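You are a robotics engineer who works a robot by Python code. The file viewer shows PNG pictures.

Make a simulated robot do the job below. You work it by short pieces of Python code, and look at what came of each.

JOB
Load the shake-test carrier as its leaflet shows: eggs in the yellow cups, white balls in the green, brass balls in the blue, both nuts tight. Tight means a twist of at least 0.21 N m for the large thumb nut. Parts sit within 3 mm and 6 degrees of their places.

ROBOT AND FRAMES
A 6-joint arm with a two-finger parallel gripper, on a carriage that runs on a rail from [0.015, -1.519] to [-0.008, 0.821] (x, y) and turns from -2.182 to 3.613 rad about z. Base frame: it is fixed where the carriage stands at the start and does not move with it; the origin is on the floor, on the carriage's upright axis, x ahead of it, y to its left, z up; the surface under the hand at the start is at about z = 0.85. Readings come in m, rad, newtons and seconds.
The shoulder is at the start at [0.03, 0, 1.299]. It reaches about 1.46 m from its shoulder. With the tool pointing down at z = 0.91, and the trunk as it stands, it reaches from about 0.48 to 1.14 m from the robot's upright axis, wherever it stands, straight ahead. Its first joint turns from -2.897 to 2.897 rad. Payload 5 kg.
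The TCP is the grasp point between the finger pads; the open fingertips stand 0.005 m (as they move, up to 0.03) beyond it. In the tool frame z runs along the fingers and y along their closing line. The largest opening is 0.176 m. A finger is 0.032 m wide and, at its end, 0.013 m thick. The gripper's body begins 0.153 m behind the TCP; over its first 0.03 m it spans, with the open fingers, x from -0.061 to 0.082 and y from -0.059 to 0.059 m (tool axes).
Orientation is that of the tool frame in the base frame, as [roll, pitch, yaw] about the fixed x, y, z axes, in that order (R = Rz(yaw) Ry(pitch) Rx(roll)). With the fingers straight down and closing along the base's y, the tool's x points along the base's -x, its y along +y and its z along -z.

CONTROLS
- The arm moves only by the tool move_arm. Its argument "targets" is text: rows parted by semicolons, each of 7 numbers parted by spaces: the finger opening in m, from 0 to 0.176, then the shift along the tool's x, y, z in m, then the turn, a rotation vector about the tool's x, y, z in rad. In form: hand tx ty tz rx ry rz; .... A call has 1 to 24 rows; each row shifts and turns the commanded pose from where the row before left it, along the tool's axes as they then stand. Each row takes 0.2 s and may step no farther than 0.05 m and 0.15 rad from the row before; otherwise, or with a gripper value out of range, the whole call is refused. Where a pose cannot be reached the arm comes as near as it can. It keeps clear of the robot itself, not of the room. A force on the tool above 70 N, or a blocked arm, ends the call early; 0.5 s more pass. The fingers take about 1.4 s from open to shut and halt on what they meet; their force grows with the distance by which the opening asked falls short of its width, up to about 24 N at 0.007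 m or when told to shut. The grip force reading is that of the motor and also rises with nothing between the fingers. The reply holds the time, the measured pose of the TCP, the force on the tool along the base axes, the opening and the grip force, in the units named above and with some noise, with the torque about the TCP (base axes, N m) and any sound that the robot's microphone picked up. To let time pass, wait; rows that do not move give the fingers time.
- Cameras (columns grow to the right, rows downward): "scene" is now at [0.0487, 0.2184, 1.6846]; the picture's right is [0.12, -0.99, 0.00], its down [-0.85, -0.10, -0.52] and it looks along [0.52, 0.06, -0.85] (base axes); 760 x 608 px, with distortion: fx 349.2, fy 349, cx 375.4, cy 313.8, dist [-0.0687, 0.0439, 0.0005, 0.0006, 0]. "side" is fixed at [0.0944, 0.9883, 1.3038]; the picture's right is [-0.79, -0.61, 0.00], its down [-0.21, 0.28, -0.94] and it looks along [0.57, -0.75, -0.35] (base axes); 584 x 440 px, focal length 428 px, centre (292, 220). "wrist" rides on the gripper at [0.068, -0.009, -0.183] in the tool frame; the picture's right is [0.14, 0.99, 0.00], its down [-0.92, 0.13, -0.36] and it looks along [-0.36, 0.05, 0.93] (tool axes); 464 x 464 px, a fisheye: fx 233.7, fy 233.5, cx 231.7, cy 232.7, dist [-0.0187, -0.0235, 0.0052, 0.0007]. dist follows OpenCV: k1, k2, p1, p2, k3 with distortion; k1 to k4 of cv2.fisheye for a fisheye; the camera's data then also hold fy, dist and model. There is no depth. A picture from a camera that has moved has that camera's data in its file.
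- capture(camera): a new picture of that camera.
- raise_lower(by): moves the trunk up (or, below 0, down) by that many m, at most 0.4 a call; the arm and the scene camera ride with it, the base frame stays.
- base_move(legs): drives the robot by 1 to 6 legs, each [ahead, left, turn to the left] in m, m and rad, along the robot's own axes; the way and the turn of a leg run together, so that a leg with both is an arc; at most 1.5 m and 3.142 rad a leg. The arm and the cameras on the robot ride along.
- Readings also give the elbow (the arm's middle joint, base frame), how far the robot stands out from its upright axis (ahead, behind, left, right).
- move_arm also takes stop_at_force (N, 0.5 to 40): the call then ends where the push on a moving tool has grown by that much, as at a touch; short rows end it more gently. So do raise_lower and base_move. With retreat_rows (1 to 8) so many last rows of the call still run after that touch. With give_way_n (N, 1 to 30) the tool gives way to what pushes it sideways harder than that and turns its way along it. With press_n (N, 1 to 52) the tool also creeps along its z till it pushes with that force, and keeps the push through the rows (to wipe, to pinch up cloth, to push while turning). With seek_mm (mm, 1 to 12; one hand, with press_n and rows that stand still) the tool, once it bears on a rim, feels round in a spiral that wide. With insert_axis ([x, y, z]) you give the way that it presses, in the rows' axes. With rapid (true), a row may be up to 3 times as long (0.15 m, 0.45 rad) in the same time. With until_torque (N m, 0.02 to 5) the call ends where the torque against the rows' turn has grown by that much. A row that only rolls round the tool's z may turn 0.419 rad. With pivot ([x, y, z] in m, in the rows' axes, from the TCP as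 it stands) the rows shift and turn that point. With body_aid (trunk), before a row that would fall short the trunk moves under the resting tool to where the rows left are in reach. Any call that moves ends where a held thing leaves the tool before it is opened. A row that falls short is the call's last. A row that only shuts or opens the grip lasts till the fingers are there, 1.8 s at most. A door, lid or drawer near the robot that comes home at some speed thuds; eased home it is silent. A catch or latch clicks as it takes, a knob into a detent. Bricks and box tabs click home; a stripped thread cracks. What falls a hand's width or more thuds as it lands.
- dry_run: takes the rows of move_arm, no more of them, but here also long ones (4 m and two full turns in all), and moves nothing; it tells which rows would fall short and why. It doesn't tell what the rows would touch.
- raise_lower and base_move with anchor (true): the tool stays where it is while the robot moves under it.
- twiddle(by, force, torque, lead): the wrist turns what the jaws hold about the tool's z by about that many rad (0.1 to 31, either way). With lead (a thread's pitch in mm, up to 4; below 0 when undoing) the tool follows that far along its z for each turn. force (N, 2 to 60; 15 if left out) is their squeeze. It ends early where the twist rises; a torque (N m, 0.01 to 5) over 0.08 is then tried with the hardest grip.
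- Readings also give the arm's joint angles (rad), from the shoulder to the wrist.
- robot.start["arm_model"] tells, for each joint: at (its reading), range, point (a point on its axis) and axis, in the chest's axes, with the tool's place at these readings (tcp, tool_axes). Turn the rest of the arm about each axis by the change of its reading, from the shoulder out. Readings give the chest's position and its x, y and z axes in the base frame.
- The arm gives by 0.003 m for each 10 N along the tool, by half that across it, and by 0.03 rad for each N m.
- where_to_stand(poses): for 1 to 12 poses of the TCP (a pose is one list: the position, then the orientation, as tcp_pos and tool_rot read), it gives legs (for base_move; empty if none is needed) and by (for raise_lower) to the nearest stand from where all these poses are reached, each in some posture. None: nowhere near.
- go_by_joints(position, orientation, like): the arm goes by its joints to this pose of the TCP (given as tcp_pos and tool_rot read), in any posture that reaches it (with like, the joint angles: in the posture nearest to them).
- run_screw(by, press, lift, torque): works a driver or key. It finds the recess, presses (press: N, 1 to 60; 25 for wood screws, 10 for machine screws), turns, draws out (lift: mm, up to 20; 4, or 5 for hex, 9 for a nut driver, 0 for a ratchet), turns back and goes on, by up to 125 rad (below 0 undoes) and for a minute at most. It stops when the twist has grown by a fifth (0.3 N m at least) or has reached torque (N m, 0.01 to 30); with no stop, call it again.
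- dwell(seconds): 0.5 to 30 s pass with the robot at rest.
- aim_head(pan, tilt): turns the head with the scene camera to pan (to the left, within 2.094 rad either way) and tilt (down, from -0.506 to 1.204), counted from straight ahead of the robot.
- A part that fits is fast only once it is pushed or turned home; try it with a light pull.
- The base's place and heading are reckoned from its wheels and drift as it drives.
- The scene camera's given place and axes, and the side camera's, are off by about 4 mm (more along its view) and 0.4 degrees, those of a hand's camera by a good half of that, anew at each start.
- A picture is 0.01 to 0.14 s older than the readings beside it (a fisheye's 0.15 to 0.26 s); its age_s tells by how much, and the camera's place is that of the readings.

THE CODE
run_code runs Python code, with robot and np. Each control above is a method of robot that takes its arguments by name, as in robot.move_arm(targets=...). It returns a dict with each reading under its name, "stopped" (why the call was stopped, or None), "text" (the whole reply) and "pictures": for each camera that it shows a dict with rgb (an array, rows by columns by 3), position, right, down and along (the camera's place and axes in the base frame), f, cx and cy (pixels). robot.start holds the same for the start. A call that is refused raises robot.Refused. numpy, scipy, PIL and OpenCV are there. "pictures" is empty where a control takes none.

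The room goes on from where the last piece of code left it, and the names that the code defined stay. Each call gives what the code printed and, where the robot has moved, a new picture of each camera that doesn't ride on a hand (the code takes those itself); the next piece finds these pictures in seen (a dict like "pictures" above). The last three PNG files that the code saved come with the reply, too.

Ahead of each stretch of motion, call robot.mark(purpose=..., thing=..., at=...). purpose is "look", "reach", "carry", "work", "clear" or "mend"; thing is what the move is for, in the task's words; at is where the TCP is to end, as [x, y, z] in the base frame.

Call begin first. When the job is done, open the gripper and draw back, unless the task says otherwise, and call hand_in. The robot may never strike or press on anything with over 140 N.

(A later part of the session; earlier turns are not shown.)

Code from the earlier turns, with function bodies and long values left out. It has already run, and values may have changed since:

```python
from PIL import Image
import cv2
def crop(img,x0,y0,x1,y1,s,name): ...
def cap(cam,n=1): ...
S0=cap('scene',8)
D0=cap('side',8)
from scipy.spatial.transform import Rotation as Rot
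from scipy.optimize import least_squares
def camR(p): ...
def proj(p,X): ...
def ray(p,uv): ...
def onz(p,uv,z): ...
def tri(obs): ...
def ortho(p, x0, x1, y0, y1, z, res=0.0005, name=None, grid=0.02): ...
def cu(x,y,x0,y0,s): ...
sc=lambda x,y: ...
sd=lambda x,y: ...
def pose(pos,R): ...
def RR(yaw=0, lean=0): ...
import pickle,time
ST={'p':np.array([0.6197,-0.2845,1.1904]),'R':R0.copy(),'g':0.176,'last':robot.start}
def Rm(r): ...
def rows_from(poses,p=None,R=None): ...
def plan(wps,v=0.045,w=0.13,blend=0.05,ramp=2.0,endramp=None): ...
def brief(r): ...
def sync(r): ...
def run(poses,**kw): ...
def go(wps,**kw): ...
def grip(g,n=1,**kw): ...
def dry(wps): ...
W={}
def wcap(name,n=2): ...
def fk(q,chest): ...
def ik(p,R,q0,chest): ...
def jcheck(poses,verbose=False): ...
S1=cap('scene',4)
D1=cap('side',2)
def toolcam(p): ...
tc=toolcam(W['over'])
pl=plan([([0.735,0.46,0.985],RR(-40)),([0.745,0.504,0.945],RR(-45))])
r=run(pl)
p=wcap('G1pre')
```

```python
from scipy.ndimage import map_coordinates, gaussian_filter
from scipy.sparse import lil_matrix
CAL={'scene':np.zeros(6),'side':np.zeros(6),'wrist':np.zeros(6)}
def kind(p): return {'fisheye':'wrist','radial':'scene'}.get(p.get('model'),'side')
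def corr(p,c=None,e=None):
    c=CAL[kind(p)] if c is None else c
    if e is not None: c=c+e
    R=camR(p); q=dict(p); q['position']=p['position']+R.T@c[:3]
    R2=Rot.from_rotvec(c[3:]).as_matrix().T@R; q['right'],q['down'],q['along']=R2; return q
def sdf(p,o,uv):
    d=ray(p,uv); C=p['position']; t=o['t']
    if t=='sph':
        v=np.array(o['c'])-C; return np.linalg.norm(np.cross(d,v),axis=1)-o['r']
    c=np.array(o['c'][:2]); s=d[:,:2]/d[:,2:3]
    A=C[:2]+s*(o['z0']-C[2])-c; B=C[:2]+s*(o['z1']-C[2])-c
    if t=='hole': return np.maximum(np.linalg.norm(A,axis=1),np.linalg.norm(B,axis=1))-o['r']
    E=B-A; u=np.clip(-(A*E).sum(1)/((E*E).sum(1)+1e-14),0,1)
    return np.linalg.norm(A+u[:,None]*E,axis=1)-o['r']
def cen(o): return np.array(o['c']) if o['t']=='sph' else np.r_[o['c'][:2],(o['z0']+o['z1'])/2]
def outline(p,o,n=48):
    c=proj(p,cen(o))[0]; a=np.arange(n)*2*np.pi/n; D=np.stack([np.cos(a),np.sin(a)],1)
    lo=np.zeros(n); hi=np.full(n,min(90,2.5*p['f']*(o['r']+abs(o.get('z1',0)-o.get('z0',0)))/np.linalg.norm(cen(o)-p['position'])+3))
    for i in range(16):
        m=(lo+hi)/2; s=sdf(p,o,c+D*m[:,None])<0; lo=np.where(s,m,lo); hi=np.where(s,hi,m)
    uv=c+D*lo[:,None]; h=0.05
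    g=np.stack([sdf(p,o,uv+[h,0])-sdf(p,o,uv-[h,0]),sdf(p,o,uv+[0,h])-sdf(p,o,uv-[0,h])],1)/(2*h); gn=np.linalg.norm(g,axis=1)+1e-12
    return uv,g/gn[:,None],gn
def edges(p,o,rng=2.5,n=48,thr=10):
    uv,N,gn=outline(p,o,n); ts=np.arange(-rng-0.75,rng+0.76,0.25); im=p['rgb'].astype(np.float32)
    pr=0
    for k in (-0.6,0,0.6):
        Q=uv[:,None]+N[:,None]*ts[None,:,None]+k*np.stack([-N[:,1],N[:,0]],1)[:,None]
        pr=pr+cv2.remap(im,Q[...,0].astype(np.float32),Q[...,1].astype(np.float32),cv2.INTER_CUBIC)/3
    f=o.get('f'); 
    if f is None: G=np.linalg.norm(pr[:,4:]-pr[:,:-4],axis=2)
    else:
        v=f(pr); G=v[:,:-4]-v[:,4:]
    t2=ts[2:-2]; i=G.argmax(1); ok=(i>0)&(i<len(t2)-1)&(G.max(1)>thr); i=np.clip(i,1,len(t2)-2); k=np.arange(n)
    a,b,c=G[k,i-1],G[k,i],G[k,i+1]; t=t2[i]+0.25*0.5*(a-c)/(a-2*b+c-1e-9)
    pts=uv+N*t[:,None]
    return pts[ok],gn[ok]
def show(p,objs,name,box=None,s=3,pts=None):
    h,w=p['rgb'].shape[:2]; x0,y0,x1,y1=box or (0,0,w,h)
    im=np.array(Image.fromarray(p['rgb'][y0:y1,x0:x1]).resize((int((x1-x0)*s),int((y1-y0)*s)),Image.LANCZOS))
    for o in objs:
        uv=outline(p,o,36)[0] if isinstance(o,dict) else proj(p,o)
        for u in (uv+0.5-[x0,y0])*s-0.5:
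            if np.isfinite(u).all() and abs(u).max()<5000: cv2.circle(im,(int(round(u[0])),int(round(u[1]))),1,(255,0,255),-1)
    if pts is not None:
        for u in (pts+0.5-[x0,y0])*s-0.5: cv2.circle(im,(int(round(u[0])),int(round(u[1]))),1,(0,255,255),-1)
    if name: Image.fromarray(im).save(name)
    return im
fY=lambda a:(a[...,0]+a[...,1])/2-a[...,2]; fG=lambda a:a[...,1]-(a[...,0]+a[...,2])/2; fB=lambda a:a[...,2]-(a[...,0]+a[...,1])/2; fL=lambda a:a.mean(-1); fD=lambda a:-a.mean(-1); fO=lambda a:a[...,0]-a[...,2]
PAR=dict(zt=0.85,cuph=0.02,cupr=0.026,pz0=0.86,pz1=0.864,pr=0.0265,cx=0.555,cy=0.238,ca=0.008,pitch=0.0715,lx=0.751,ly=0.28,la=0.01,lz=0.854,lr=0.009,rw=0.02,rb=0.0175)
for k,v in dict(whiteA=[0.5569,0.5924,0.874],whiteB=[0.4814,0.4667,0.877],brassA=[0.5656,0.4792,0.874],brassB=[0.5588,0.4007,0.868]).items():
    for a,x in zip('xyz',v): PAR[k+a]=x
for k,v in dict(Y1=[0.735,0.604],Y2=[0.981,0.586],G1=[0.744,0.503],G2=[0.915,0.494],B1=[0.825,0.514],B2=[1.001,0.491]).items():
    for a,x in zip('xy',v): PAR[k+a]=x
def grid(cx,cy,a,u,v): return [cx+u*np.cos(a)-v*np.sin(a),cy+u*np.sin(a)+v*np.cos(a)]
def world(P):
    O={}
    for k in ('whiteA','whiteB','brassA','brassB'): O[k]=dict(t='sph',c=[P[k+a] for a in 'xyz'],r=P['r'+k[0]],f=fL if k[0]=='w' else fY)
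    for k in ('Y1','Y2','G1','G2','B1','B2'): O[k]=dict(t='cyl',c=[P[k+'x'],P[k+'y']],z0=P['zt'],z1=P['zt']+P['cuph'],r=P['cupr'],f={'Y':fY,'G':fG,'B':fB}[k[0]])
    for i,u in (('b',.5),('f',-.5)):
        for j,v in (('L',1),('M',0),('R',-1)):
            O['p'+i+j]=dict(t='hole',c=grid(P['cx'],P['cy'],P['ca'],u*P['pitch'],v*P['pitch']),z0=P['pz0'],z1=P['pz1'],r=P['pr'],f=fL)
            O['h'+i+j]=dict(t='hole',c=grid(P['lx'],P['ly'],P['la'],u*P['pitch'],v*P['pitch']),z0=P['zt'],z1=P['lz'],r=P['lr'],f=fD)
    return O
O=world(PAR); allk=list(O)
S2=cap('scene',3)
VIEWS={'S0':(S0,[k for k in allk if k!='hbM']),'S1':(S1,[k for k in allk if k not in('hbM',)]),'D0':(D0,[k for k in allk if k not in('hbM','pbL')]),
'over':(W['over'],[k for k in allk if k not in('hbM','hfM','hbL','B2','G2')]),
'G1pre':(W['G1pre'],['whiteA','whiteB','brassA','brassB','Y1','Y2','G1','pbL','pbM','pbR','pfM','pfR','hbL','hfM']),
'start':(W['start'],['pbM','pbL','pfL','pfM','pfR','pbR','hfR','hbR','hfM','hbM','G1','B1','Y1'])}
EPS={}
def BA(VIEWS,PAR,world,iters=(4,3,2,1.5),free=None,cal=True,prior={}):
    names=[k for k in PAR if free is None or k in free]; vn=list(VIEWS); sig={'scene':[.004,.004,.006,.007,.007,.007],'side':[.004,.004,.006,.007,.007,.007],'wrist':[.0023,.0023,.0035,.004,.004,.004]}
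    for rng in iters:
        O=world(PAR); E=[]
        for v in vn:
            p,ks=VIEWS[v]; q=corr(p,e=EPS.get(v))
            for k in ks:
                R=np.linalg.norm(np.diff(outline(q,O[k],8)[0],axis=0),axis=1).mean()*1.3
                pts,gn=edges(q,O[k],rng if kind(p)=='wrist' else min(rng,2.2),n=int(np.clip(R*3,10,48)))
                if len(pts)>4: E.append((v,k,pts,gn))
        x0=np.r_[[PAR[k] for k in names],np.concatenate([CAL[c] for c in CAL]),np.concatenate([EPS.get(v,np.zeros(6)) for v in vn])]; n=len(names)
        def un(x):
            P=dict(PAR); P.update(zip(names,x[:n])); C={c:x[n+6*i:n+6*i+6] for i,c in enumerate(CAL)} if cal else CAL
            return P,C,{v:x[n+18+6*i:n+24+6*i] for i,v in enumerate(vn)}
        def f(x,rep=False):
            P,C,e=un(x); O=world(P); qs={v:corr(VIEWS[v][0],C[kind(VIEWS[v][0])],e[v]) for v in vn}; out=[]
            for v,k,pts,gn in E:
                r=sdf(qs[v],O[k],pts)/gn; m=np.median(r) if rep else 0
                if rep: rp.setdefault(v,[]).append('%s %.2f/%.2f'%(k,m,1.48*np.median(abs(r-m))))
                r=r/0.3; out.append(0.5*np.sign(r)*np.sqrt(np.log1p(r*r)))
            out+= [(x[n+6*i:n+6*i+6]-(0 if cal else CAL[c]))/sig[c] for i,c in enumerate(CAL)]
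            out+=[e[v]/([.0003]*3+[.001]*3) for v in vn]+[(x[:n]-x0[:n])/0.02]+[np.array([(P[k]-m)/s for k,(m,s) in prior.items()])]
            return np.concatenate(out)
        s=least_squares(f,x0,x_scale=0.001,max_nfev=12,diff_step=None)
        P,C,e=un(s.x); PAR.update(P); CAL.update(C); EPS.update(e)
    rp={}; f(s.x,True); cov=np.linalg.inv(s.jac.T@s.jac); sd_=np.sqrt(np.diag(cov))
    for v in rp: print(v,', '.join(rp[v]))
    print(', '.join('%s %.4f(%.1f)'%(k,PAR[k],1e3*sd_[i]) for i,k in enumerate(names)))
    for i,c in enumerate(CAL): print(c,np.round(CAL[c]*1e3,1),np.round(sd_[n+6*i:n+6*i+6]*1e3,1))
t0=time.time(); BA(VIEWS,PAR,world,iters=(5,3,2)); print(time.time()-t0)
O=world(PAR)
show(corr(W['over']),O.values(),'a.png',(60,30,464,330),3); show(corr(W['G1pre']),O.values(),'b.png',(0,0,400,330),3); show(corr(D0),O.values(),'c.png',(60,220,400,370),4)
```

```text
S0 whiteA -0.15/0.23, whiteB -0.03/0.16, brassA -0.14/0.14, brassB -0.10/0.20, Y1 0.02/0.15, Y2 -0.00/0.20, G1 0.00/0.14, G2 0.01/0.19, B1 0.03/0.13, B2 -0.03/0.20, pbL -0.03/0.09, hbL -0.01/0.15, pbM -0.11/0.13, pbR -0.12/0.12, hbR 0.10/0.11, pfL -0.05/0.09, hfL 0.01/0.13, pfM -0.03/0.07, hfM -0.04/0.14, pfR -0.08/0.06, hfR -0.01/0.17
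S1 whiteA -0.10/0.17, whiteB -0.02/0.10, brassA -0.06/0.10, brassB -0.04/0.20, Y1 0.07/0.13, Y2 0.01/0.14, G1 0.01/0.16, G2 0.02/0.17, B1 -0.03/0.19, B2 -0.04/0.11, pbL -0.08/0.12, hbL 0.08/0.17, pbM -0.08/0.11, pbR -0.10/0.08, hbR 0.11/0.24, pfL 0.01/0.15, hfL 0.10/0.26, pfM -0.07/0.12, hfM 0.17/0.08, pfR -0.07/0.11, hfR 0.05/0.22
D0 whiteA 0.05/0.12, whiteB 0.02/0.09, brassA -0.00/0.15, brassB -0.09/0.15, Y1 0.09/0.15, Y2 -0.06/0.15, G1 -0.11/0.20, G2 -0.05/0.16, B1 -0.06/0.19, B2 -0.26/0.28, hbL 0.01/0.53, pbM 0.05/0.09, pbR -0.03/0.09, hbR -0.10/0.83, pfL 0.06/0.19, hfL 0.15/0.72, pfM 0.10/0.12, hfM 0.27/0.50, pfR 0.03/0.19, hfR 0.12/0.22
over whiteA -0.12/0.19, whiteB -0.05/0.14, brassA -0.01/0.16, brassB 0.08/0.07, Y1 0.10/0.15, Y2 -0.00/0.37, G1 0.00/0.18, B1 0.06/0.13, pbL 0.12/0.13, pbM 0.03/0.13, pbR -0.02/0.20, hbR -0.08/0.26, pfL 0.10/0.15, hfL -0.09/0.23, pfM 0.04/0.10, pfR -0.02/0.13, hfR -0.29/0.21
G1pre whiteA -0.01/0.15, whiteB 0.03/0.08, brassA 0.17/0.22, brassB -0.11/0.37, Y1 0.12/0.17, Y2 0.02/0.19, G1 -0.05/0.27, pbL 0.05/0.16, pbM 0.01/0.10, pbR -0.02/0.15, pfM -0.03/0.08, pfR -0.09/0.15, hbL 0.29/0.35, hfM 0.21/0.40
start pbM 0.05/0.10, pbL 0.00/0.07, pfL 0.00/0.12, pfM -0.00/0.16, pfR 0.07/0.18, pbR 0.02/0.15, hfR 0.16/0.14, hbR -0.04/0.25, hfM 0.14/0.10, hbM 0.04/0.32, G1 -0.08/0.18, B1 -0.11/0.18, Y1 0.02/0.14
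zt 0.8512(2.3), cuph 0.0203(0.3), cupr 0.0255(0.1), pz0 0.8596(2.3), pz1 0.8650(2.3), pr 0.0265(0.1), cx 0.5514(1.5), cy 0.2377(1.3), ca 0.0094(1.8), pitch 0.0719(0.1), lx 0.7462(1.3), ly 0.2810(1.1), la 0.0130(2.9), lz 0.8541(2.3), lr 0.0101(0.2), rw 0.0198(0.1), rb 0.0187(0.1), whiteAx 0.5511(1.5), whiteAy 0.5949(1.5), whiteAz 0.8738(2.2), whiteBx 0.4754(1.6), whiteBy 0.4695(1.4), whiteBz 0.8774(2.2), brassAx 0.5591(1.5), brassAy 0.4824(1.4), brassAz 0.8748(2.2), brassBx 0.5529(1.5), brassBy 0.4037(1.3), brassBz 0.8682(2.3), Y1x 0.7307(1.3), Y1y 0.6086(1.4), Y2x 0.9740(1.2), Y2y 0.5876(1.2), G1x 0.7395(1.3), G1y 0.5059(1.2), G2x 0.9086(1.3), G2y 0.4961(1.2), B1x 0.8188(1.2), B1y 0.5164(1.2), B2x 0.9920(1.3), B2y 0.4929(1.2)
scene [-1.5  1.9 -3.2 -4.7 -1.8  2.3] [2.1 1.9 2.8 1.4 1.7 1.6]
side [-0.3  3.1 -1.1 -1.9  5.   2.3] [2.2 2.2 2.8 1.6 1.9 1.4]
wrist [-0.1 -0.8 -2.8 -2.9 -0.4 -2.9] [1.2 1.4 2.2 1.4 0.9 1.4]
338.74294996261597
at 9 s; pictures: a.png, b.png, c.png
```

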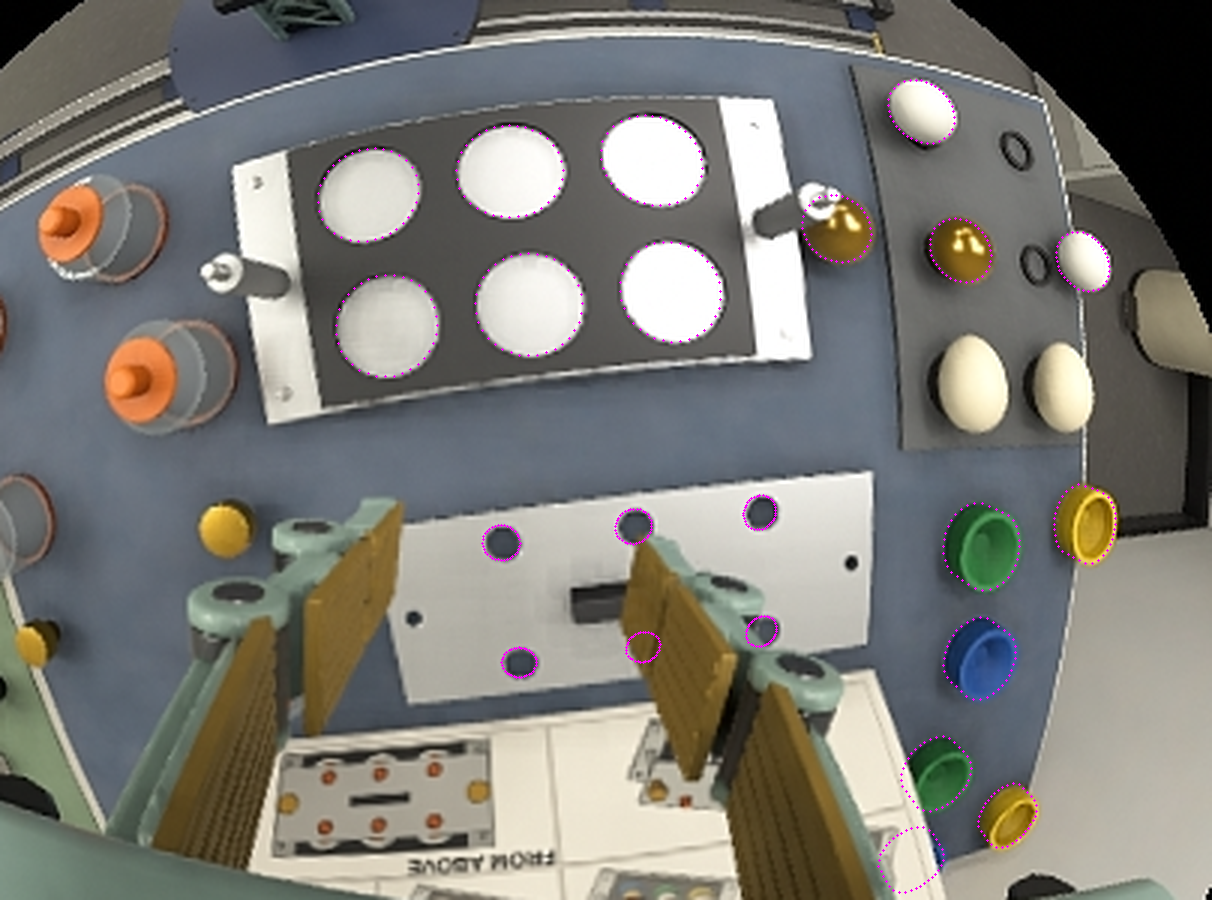

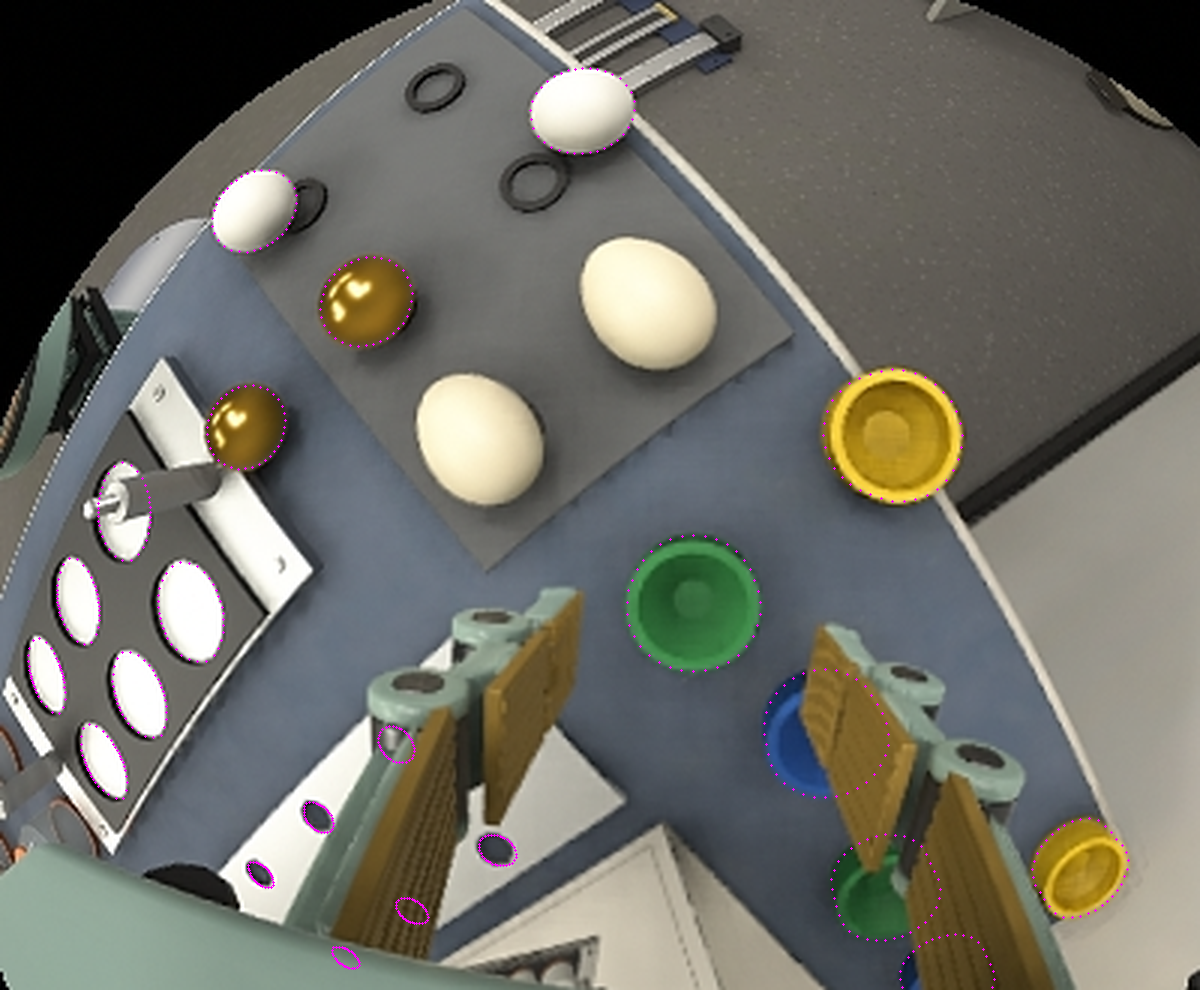

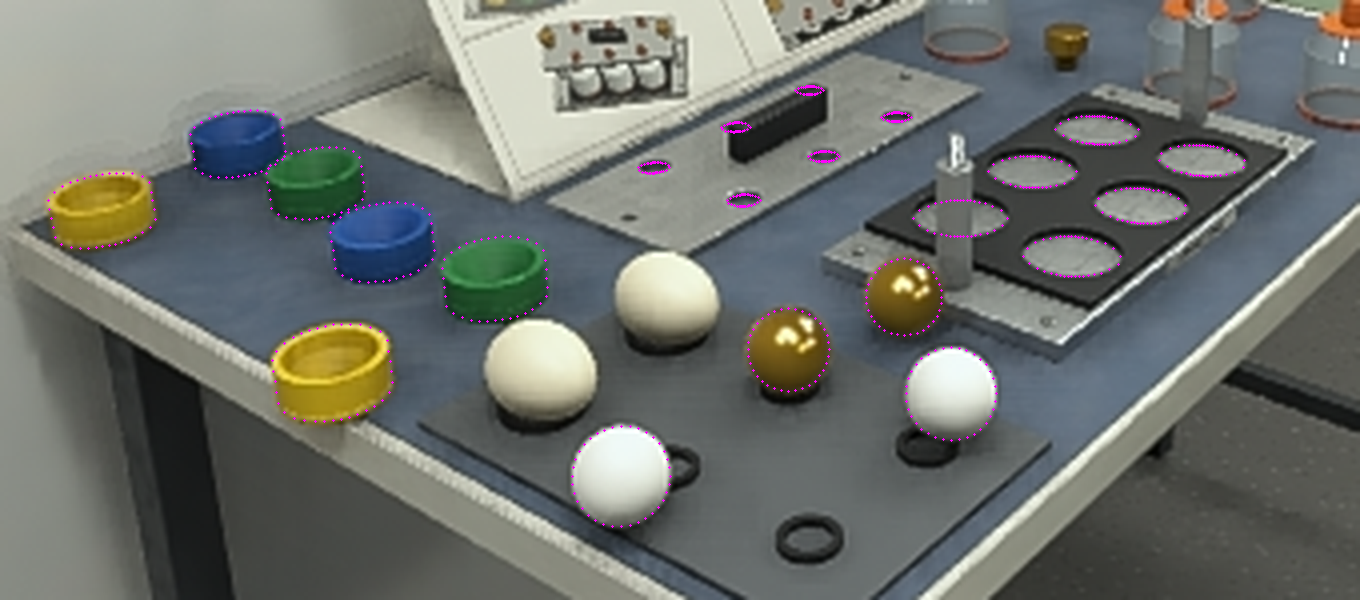

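```python
O=world(PAR); PK={k[1:]:np.array(O[k]['c']) for k in O if k[0]=='p'}; print(PK)
ZG=0.889
c=np.array(O['G1']['c'])
robot.mark(purpose='reach',thing='green cup',at=[*c,ZG])
go([([*c,0.925],None),([*c,ZG],None)],v=0.025)
r=grip(0.045)
p=wcap('G1held')
if 0.044<r['gripper_width']<0.054 and r['gripper_force']>5:
    t=PK['fM']; robot.mark(purpose='carry',thing='green cup',at=[*t,0.899])
    r=go([([*c,0.96],None),([0.66,0.36,0.975],None),([*t,0.96],None),([*t,0.913],None)])
    p=wcap('G1hov'); crop(p['rgb'],80,60,400,340,4,'a.png')
```

```text
{'bL': array([0.5866, 0.3099]), 'bM': array([0.5873, 0.238 ]), 'bR': array([0.588 , 0.1662]), 'fL': array([0.5148, 0.3092]), 'fM': array([0.5155, 0.2373]), 'fR': array([0.5161, 0.1655])}
t 10.2 tcp [0.7394, 0.5067, 0.8881] err mm [-0.1  0.8 -0.9] mrad [-1.  1. -0.] F [1.3, 0.3, 0.9] M [0.06, -0.05, 0.01] w 0.0753 gf 0.0 stop None
   > joints allow a turn about the tool's z of: [1.571, -4.363]
t 11.3 tcp [0.7393, 0.5067, 0.8882] err mm [-0.2  0.8 -0.8] mrad [-1.  1. -0.] F [0.3, -0.4, -0.3] M [0.03, 0.02, -0.03] w 0.0508 gf 16.0 stop None
   > mean force: [-0.08, -0.11, 0.07]
   > joints allow a turn about the tool's z of: [1.571, -4.363]
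t 14.2 tcp [0.5155, 0.237, 0.9111] err mm [ 0.  -0.3 -1.9] mrad [-1.  1. -0.] F [0.2, -0.1, -0.2] M [0.01, -0.04, -0.01] w 0.0508 gf 14.4 stop None
   > joints allow a turn about the tool's z of: [1.745, -4.189]
at 14 s; pictures: scene, side, a.png
```

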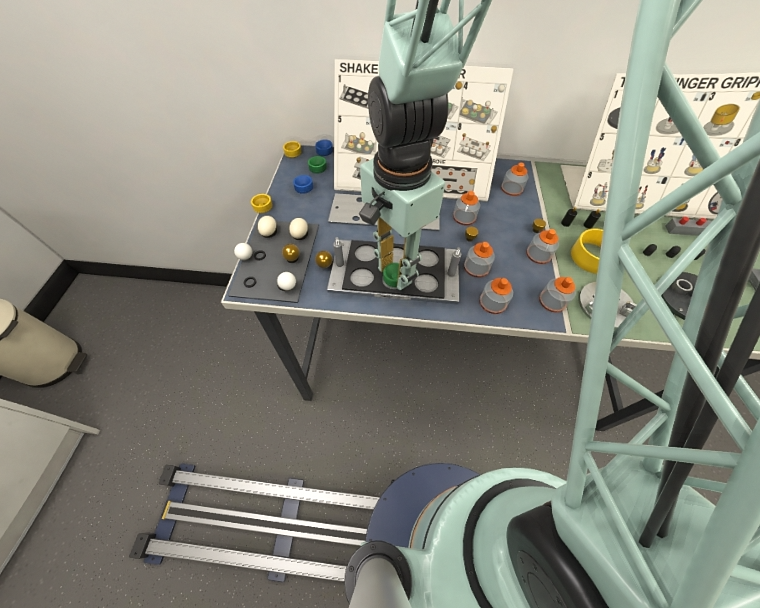

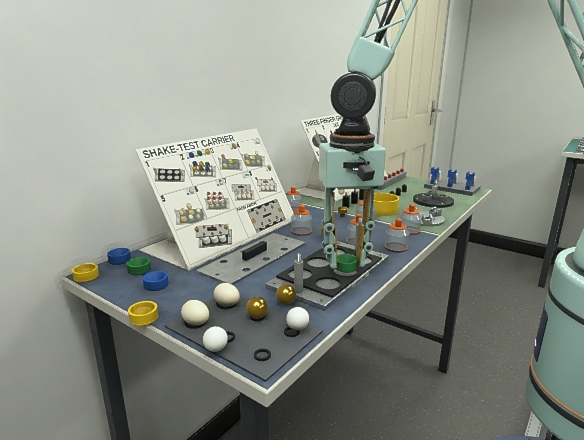

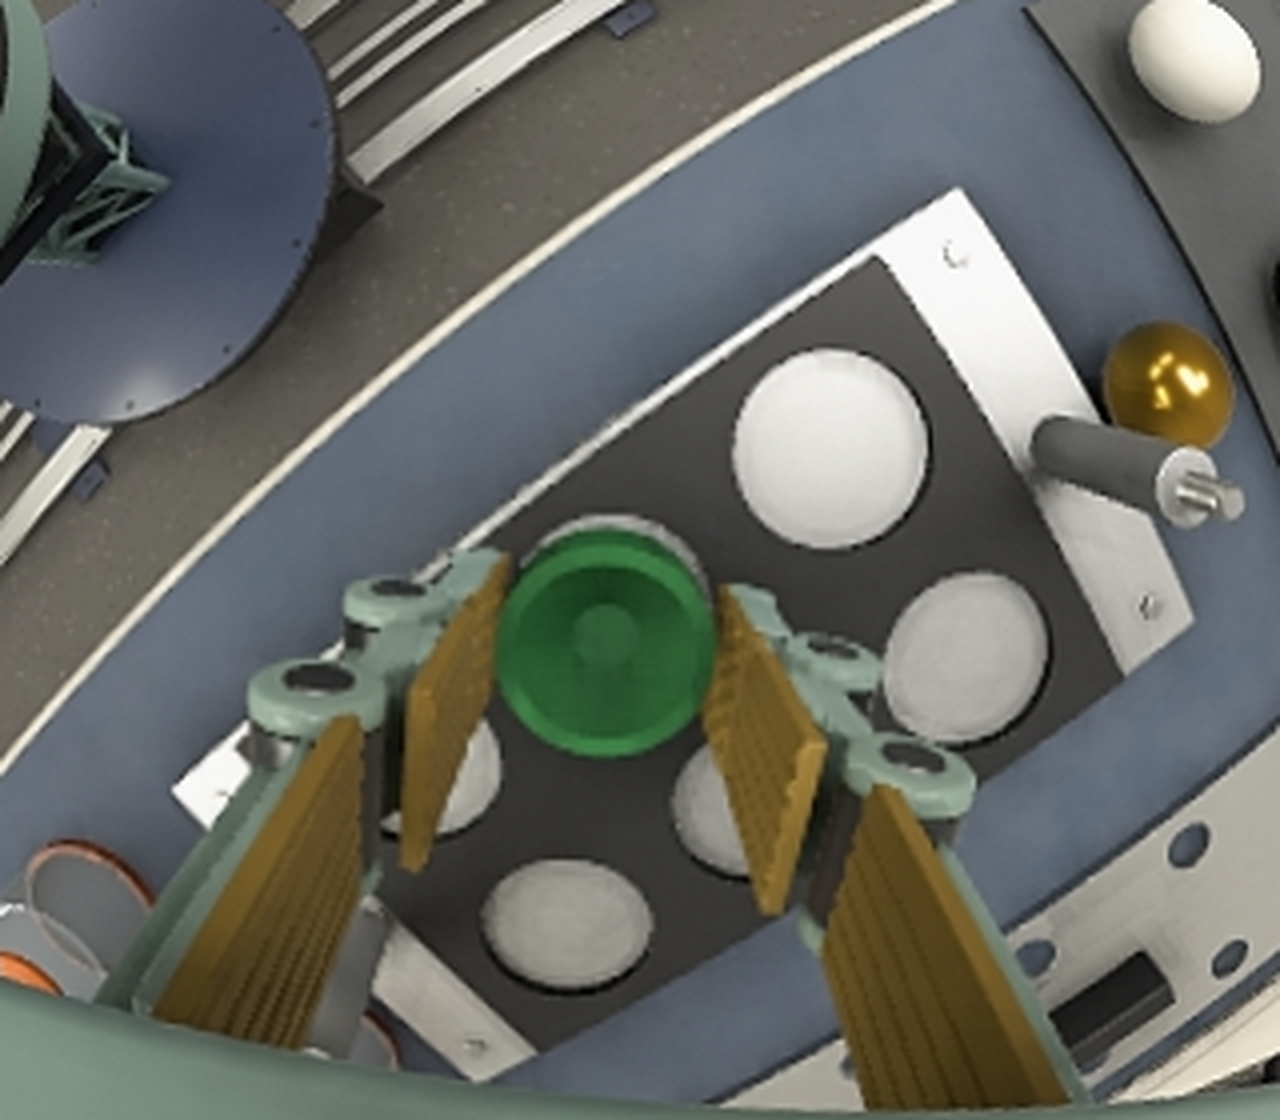

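```python
def shift(o,d):
    o=dict(o); d=np.r_[d,0,0,0][:3]
    if o['t']=='sph': o['c']=np.array(o['c'])+d
    else: o['c']=np.array(o['c'][:2])+d[:2]; o['z0']+=d[2]; o['z1']+=d[2]
    return o
def fit(views,objs,dims=2,iters=(4,2.5,1.5),dr=False,verbose=True,n=64):
    """shift a rigid group of outlines so that it fits in the (corrected) views"""
    if isinstance(views,dict): views=[views]
    if isinstance(objs,dict): objs=[objs]
    x=np.zeros(dims+dr)
    def mk(x):
        L=[shift(o,x[:dims]) for o in objs]
        if dr:
            for o in L: o['r']=o['r']+x[-1]
        return L
    for rng in iters:
        L=mk(x); E=[(q,i,*edges(q,o,rng,n)) for q in views for i,o in enumerate(L)]
        def f(x):
            L=mk(x); return np.concatenate([sdf(q,L[i],pts)/gn for q,i,pts,gn in E if len(pts)])
        s=least_squares(f,x,loss='cauchy',f_scale=0.3,x_scale=0.001); x=s.x
    if verbose: print('  fit mm',np.round(x*1e3,2),'n',len(s.fun),'inl',int((abs(s.fun)<0.5).sum()),'med %.2f mad %.2f'%(np.median(s.fun),1.48*np.median(abs(s.fun))))
    return x,mk(x)
def cup(k,c,z0): return dict(t='cyl',c=np.array(c[:2]),z0=z0,z1=z0+PAR['cuph'],r=PAR['cupr'],f={'Y':fY,'G':fG,'B':fB}[k[0]])
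p=W['G1held']; q=corr(p); x,L=fit(q,cup('G',p['tcp'],0.8505)); x,L=fit(q,cup('G',p['tcp'],0.8505),dims=3)
p=W['G1hov']; q=corr(p); dz=W['G1held']['tcp'][2]-0.8505
x,L=fit(q,cup('G',p['tcp'],p['tcp'][2]-dz)); print(L[0]['c'])
x2,L2=fit(q,[O['p'+k] for k in ('fL','bL','bR','bM','fR')],dims=3)
x2,L2=fit(q,[O['p'+k] for k in ('fL','bL','bR','bM','fR')],dims=2)
x3,L3=fit(q,[O['pfL']],dims=2)
x3,L3=fit(q,[O['pbL']],dims=2)
x3,L3=fit(q,[O['pbR']],dims=2)
print('pocket - cup',(PK['fM']+x2-L[0]['c'])*1e3)
show(q,L+L2+[shift(O['pfM'],x2)],'a.png',(140,130,380,320),5);
```

```text
fit mm [-0.05 -0.97] n 50 inl 45 med 0.08 mad 0.21
  fit mm [-0.16 -0.87  0.41] n 50 inl 44 med -0.01 mad 0.15
  fit mm [-1.55 -2.45] n 53 inl 49 med 0.22 mad 0.35
[0.514  0.2346]
  fit mm [-1.85 -0.84 -0.22] n 249 inl 233 med 0.01 mad 0.20
  fit mm [-1.94 -0.82] n 248 inl 232 med 0.01 mad 0.18
  fit mm [-1.94 -0.94] n 64 inl 64 med -0.04 mad 0.17
  fit mm [-1.97 -0.8 ] n 63 inl 61 med -0.02 mad 0.18
  fit mm [-1.91 -0.75] n 64 inl 62 med 0.00 mad 0.14
pocket - cup [-0.4354  1.9689]
at 14 s; pictures: a.png
```

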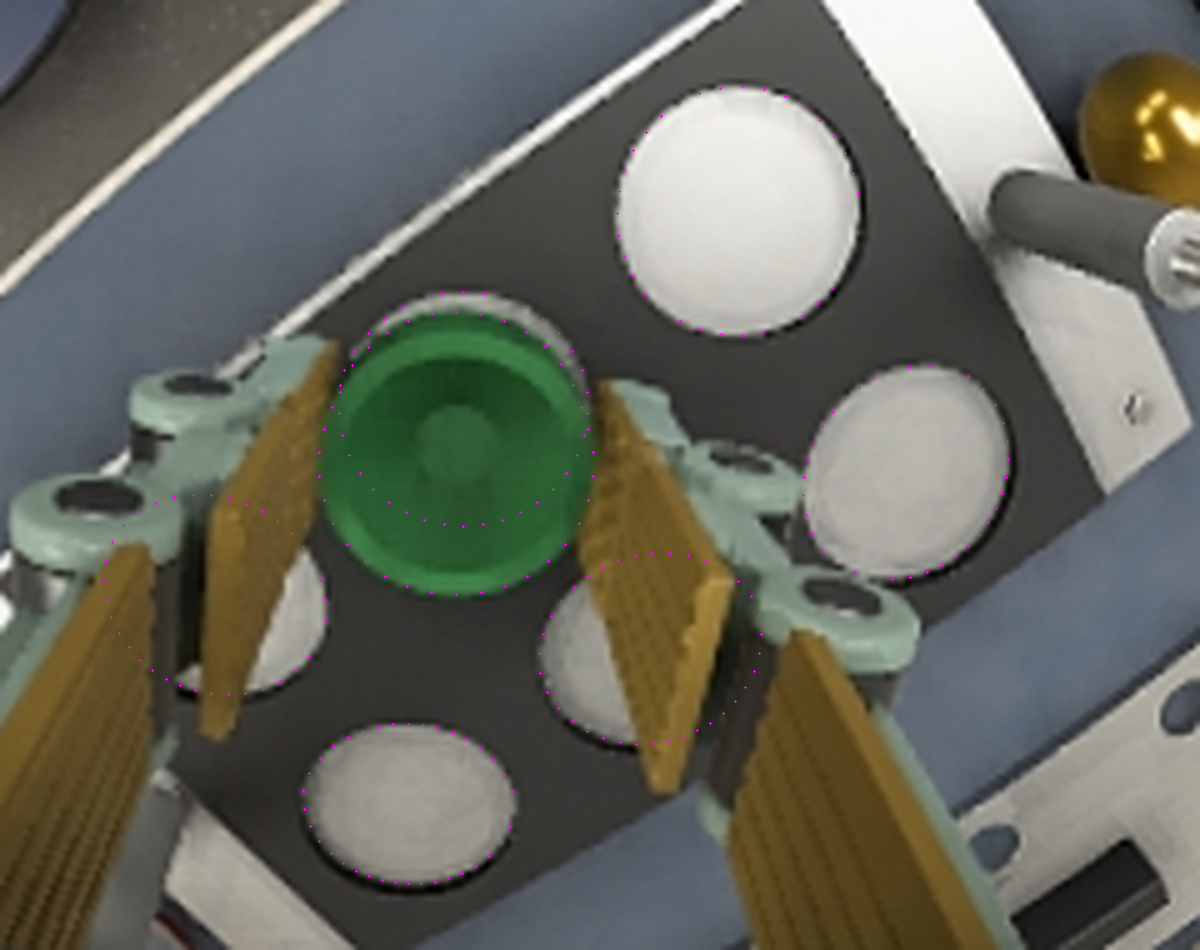

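```python
for i in range(3):
    p=cap('wrist',1); print(p['position'],p['along'],p['age_s'])
p=wcap('G1hov2',4); q=corr(p); print(W['G1hov']['position'],W['G1hov']['along'])
x,L=fit(q,cup('G',p['tcp'],p['tcp'][2]-dz)); print(L[0]['c'])
x,L_=fit(q,cup('G',p['tcp'],p['tcp'][2]-dz),dims=3)
x2,L2=fit(q,[O['p'+k] for k in ('fL','bL','bR','bM','fR')],dims=2)
print('pocket - cup',(PK['fM']+x2-L[0]['c'])*1e3)
for k in ('G1held','G1hov'): tc=toolcam(W[k]); print(tc['position'],tc['along'])
a=np.hstack([W['G1held']['rgb'][170:300,150:320],p['rgb'][170:300,150:320]]); crop(a,0,0,340,130,4,'a.png')
```

```text
[0.4596 0.2773 1.0954] [ 0.2885 -0.2195 -0.932 ] 0.222
[0.4596 0.2773 1.0954] [ 0.2885 -0.2195 -0.932 ] 0.222
[0.4596 0.2773 1.0954] [ 0.2885 -0.2195 -0.932 ] 0.222
[0.4596 0.2773 1.0954] [ 0.2885 -0.2195 -0.932 ]
  fit mm [-1.53 -2.39] n 54 inl 49 med 0.22 mad 0.33
[0.514  0.2346]
  fit mm [-2.06 -2.03  1.78] n 55 inl 53 med -0.02 mad 0.24
  fit mm [-1.94 -0.82] n 249 inl 233 med 0.01 mad 0.18
pocket - cup [-0.4529  1.9091]
[ 0.0673 -0.0094 -0.1829] [-0.359   0.0511  0.932 ]
[ 0.068  -0.0113 -0.1843] [-0.3592  0.0503  0.9319]
at 14 s; pictures: a.png
```

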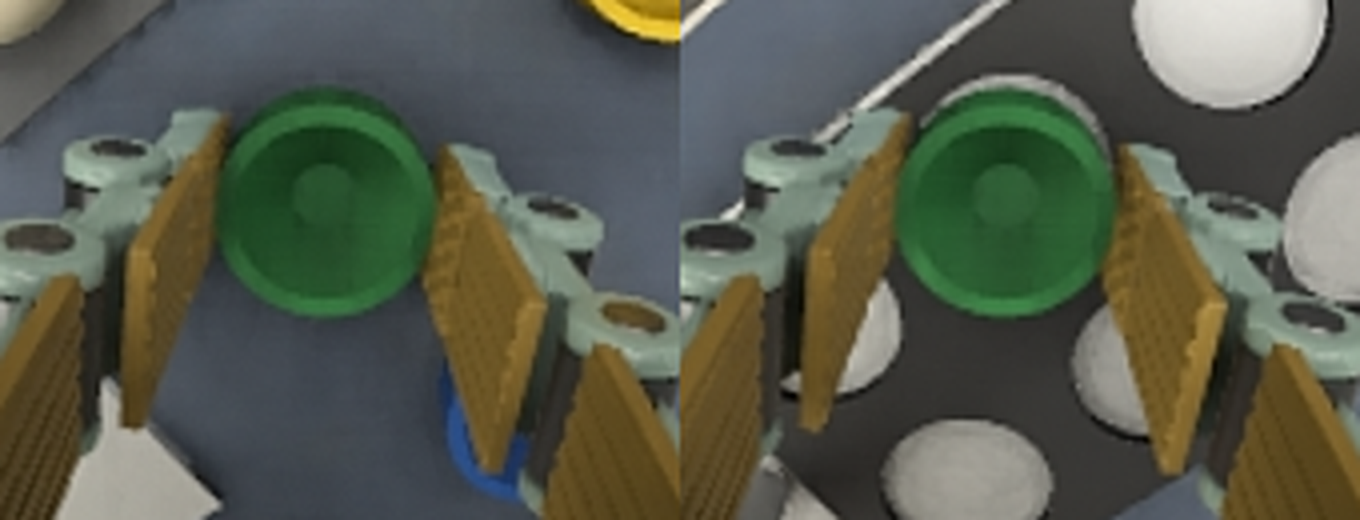

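```python
r=robot.dwell(seconds=0.5); ST['last']=r; brief(r); print(r['joint angles'],r['chest position'],r['chest axes'],r['robot x, y, heading'])
p=wcap('G1hov3',4); q=corr(p); print(p['position'],p['along']); tc=toolcam(p); print(tc['position'],tc['along'])
x,L=fit(q,cup('G',p['tcp'],p['tcp'][2]-dz)); print(L[0]['c'])
x,L_=fit(q,cup('G',p['tcp'],p['tcp'][2]-dz),dims=3)
x2,L2=fit(q,[O['p'+k] for k in ('fL','bL','bR','bM','fR')],dims=3)
x2,L2=fit(q,[O['p'+k] for k in ('fL','bL','bR','bM','fR')],dims=2)
print('pocket - cup',(PK['fM']+x2-L[0]['c'])*1e3)
```

```text
t 14.7 tcp [0.5158, 0.2372, 0.9111] err mm [ 0.3 -0.1 -1.9] mrad [-1.  1. -0.] F [0.4, 0.4, 0.2] M [0.03, -0.04, -0.05] w 0.0508 gf 13.5 stop None
   > mean force: [0.17, 0.53, -0.02]
[-0.452, 0.45, 0.0, 2.311, 0.0, 0.384, 1.237] [-0.0003, 0.0002, 1.1001] [[1.0, 0.0, 0.0], [0.0, 1.0, 0.0], [0.0, 0.0, 1.0]] [0.0007, 0.0012, -0.002]
[0.46   0.2773 1.0953] [ 0.2879 -0.2193 -0.9322]
[ 0.0678 -0.0114 -0.1842] [-0.3586  0.0501  0.9321]
  fit mm [-1.66 -2.52] n 56 inl 47 med 0.23 mad 0.41
[0.5141 0.2347]
  fit mm [-2.14 -2.04  1.89] n 57 inl 53 med -0.01 mad 0.24
  fit mm [-1.15 -0.71  0.11] n 247 inl 226 med -0.03 mad 0.21
  fit mm [-1.11 -0.71] n 246 inl 226 med -0.02 mad 0.20
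pocket - cup [0.2102 1.9443]
at 15 s; pictures: scene, side
```

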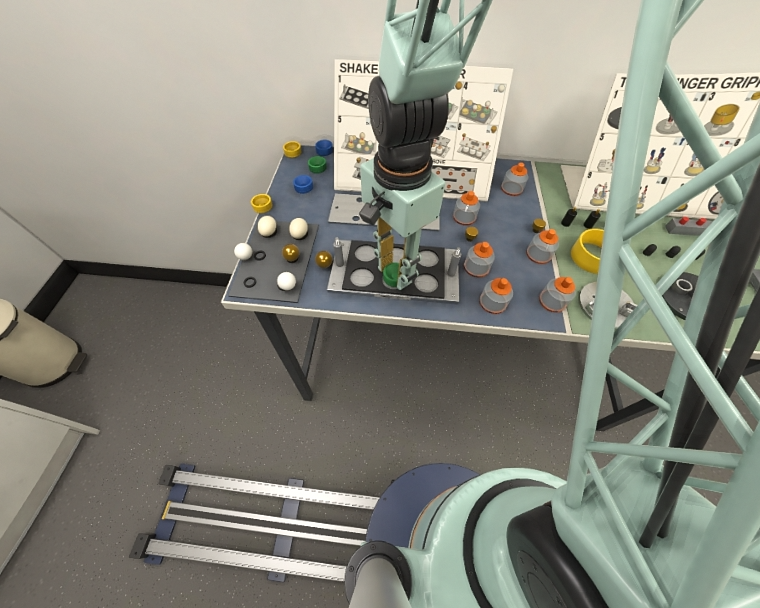

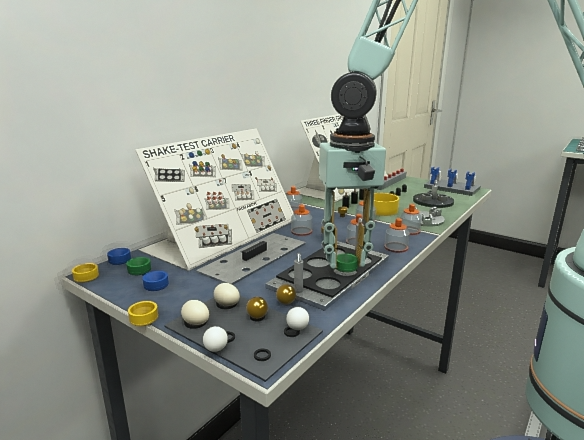

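```python
def lower(dxy,dz,F=4,steps=None,first=0.003):
    p0=ST['p'].copy(); d=np.r_[dxy,0]; zs=[]; z=0
    z=min(first,dz*0.3); zs=[z]
    while dz-z>1e-5:
        rem=dz-z; z+=min(rem,np.clip(rem*0.35,0.0012,0.0048)); zs.append(z)
    return run([(p0+d-[0,0,z],ST['R'],ST['g']) for z in zs],stop_at_force=F)
r=lower([0.0007,0.0014],0.0165)
p=wcap('G1in'); q=corr(p); x,L=fit(q,cup('G',PK['fM'],0.8597),dims=3); fit(q,[O['p'+k] for k in ('fL','bL','bR','bM','fR')],dims=3)
crop(p['rgb'],140,130,380,320,5,'a.png')
```

```text
t 16.1 tcp [0.5156, 0.2378, 0.9035] err mm [-0.6 -0.9  7. ] mrad [-1.  1. -0.] F [0.0, -0.6, 0.8] M [0.02, 0.0, -0.02] w 0.0508 gf 14.0 stop stopped in row 5: the force on the tool changed by as much as was asked; the commanded pose now lies on the row's line, as far along as the tool got
   > joints allow a turn about the tool's z of: [1.745, -4.189]
   > stopped in row 5: the force on the tool changed by as much as was asked; the commanded pose now lies on the row's line, as far along as the tool got
  fit mm [ 2.35 -0.43  3.17] n 59 inl 43 med 0.03 mad 0.29
  fit mm [1.06 0.08 0.32] n 245 inl 229 med -0.02 mad 0.19
at 16 s; pictures: scene, side, a.png
```

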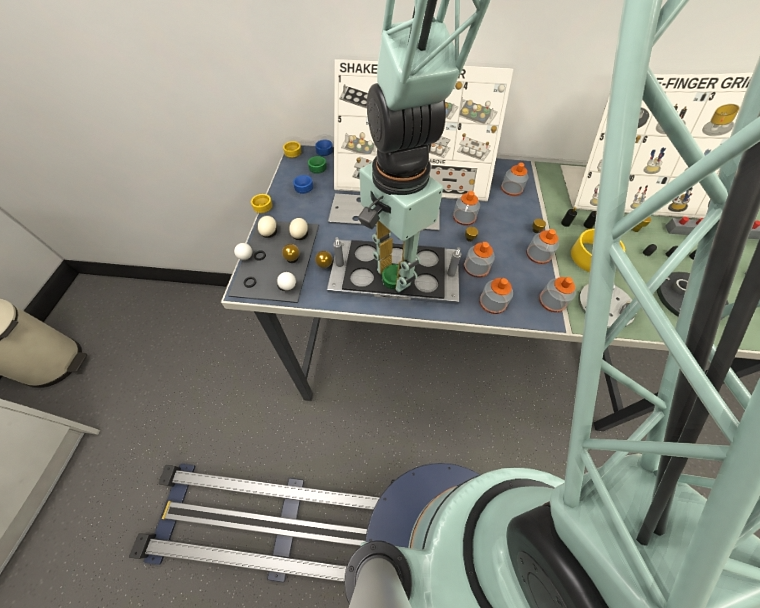

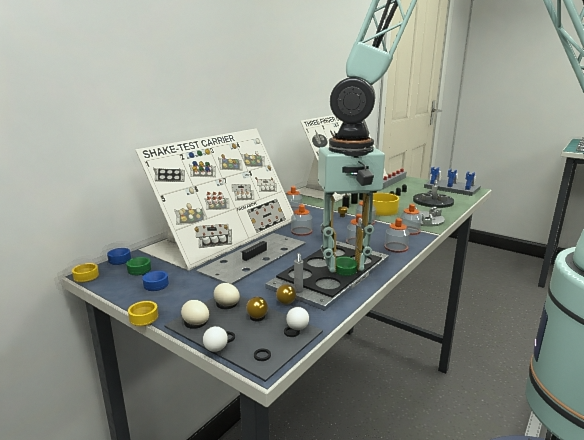

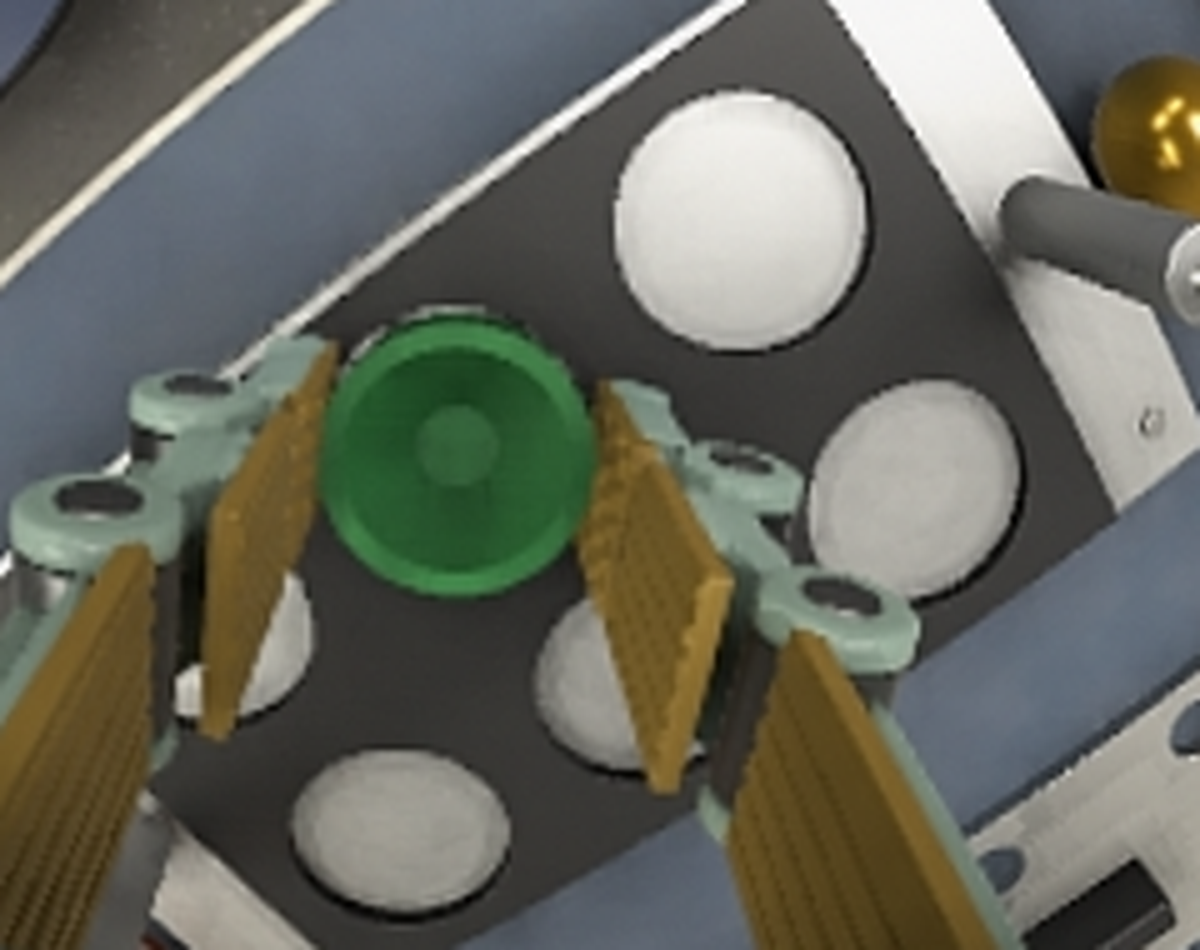

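```python
for k in ('G1held','G1hov3','G1in'):
    p=W[k]; q=corr(p); tc=toolcam(p)
    zz=p['tcp'][2]-dz
    x,L=fit(q,cup('G',p['tcp'],zz),dims=3); cc=np.r_[L[0]['c'],L[0]['z0']]
    print(k,'toolcam',tc['position'],'cup',cc,'in cam',camR(q)@(cc-q['position']),'tcp',p['tcp'])
    if k!='G1held':
        x2,L2=fit(q,[O['p'+k] for k in ('fL','bL','bR','bM','fR')],dims=3); print('   pocket-cup',np.r_[PK['fM'],PAR['pz0']]+x2-cc)
show(q,L+[shift(O['pfM'],x2)],'a.png',(195,180,275,260),12);
D=cap('side',2); crop(D['rgb'],310,230,390,290,12,'b.png')
```

```text
fit mm [-0.16 -0.87  0.41] n 50 inl 44 med -0.01 mad 0.15
G1held toolcam [ 0.0673 -0.0094 -0.1829] cup [0.7391 0.5058 0.8509] in cam [-0.0008 -0.016   0.2327] tcp [0.7393 0.5067 0.8882]
  fit mm [-2.14 -2.04  1.89] n 57 inl 53 med -0.01 mad 0.24
G1hov3 toolcam [ 0.0678 -0.0114 -0.1842] cup [0.5137 0.2352 0.8753] in cam [-0.0007 -0.0159  0.2325] tcp [0.5158 0.2372 0.9111]
  fit mm [-1.15 -0.71  0.11] n 247 inl 226 med -0.03 mad 0.21
   pocket-cup [ 0.0006  0.0015 -0.0156]
  fit mm [ 2.26 -0.93 -3.01] n 59 inl 45 med 0.03 mad 0.31
G1in toolcam [ 0.0675 -0.0078 -0.1826] cup [0.5179 0.2369 0.8628] in cam [-0.0008 -0.0156  0.2363] tcp [0.5156 0.2378 0.9035]
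  fit mm [1.06 0.08 0.32] n 245 inl 229 med -0.02 mad 0.19
   pocket-cup [-0.0013  0.0005 -0.0029]
at 16 s; pictures: a.png, b.png
```

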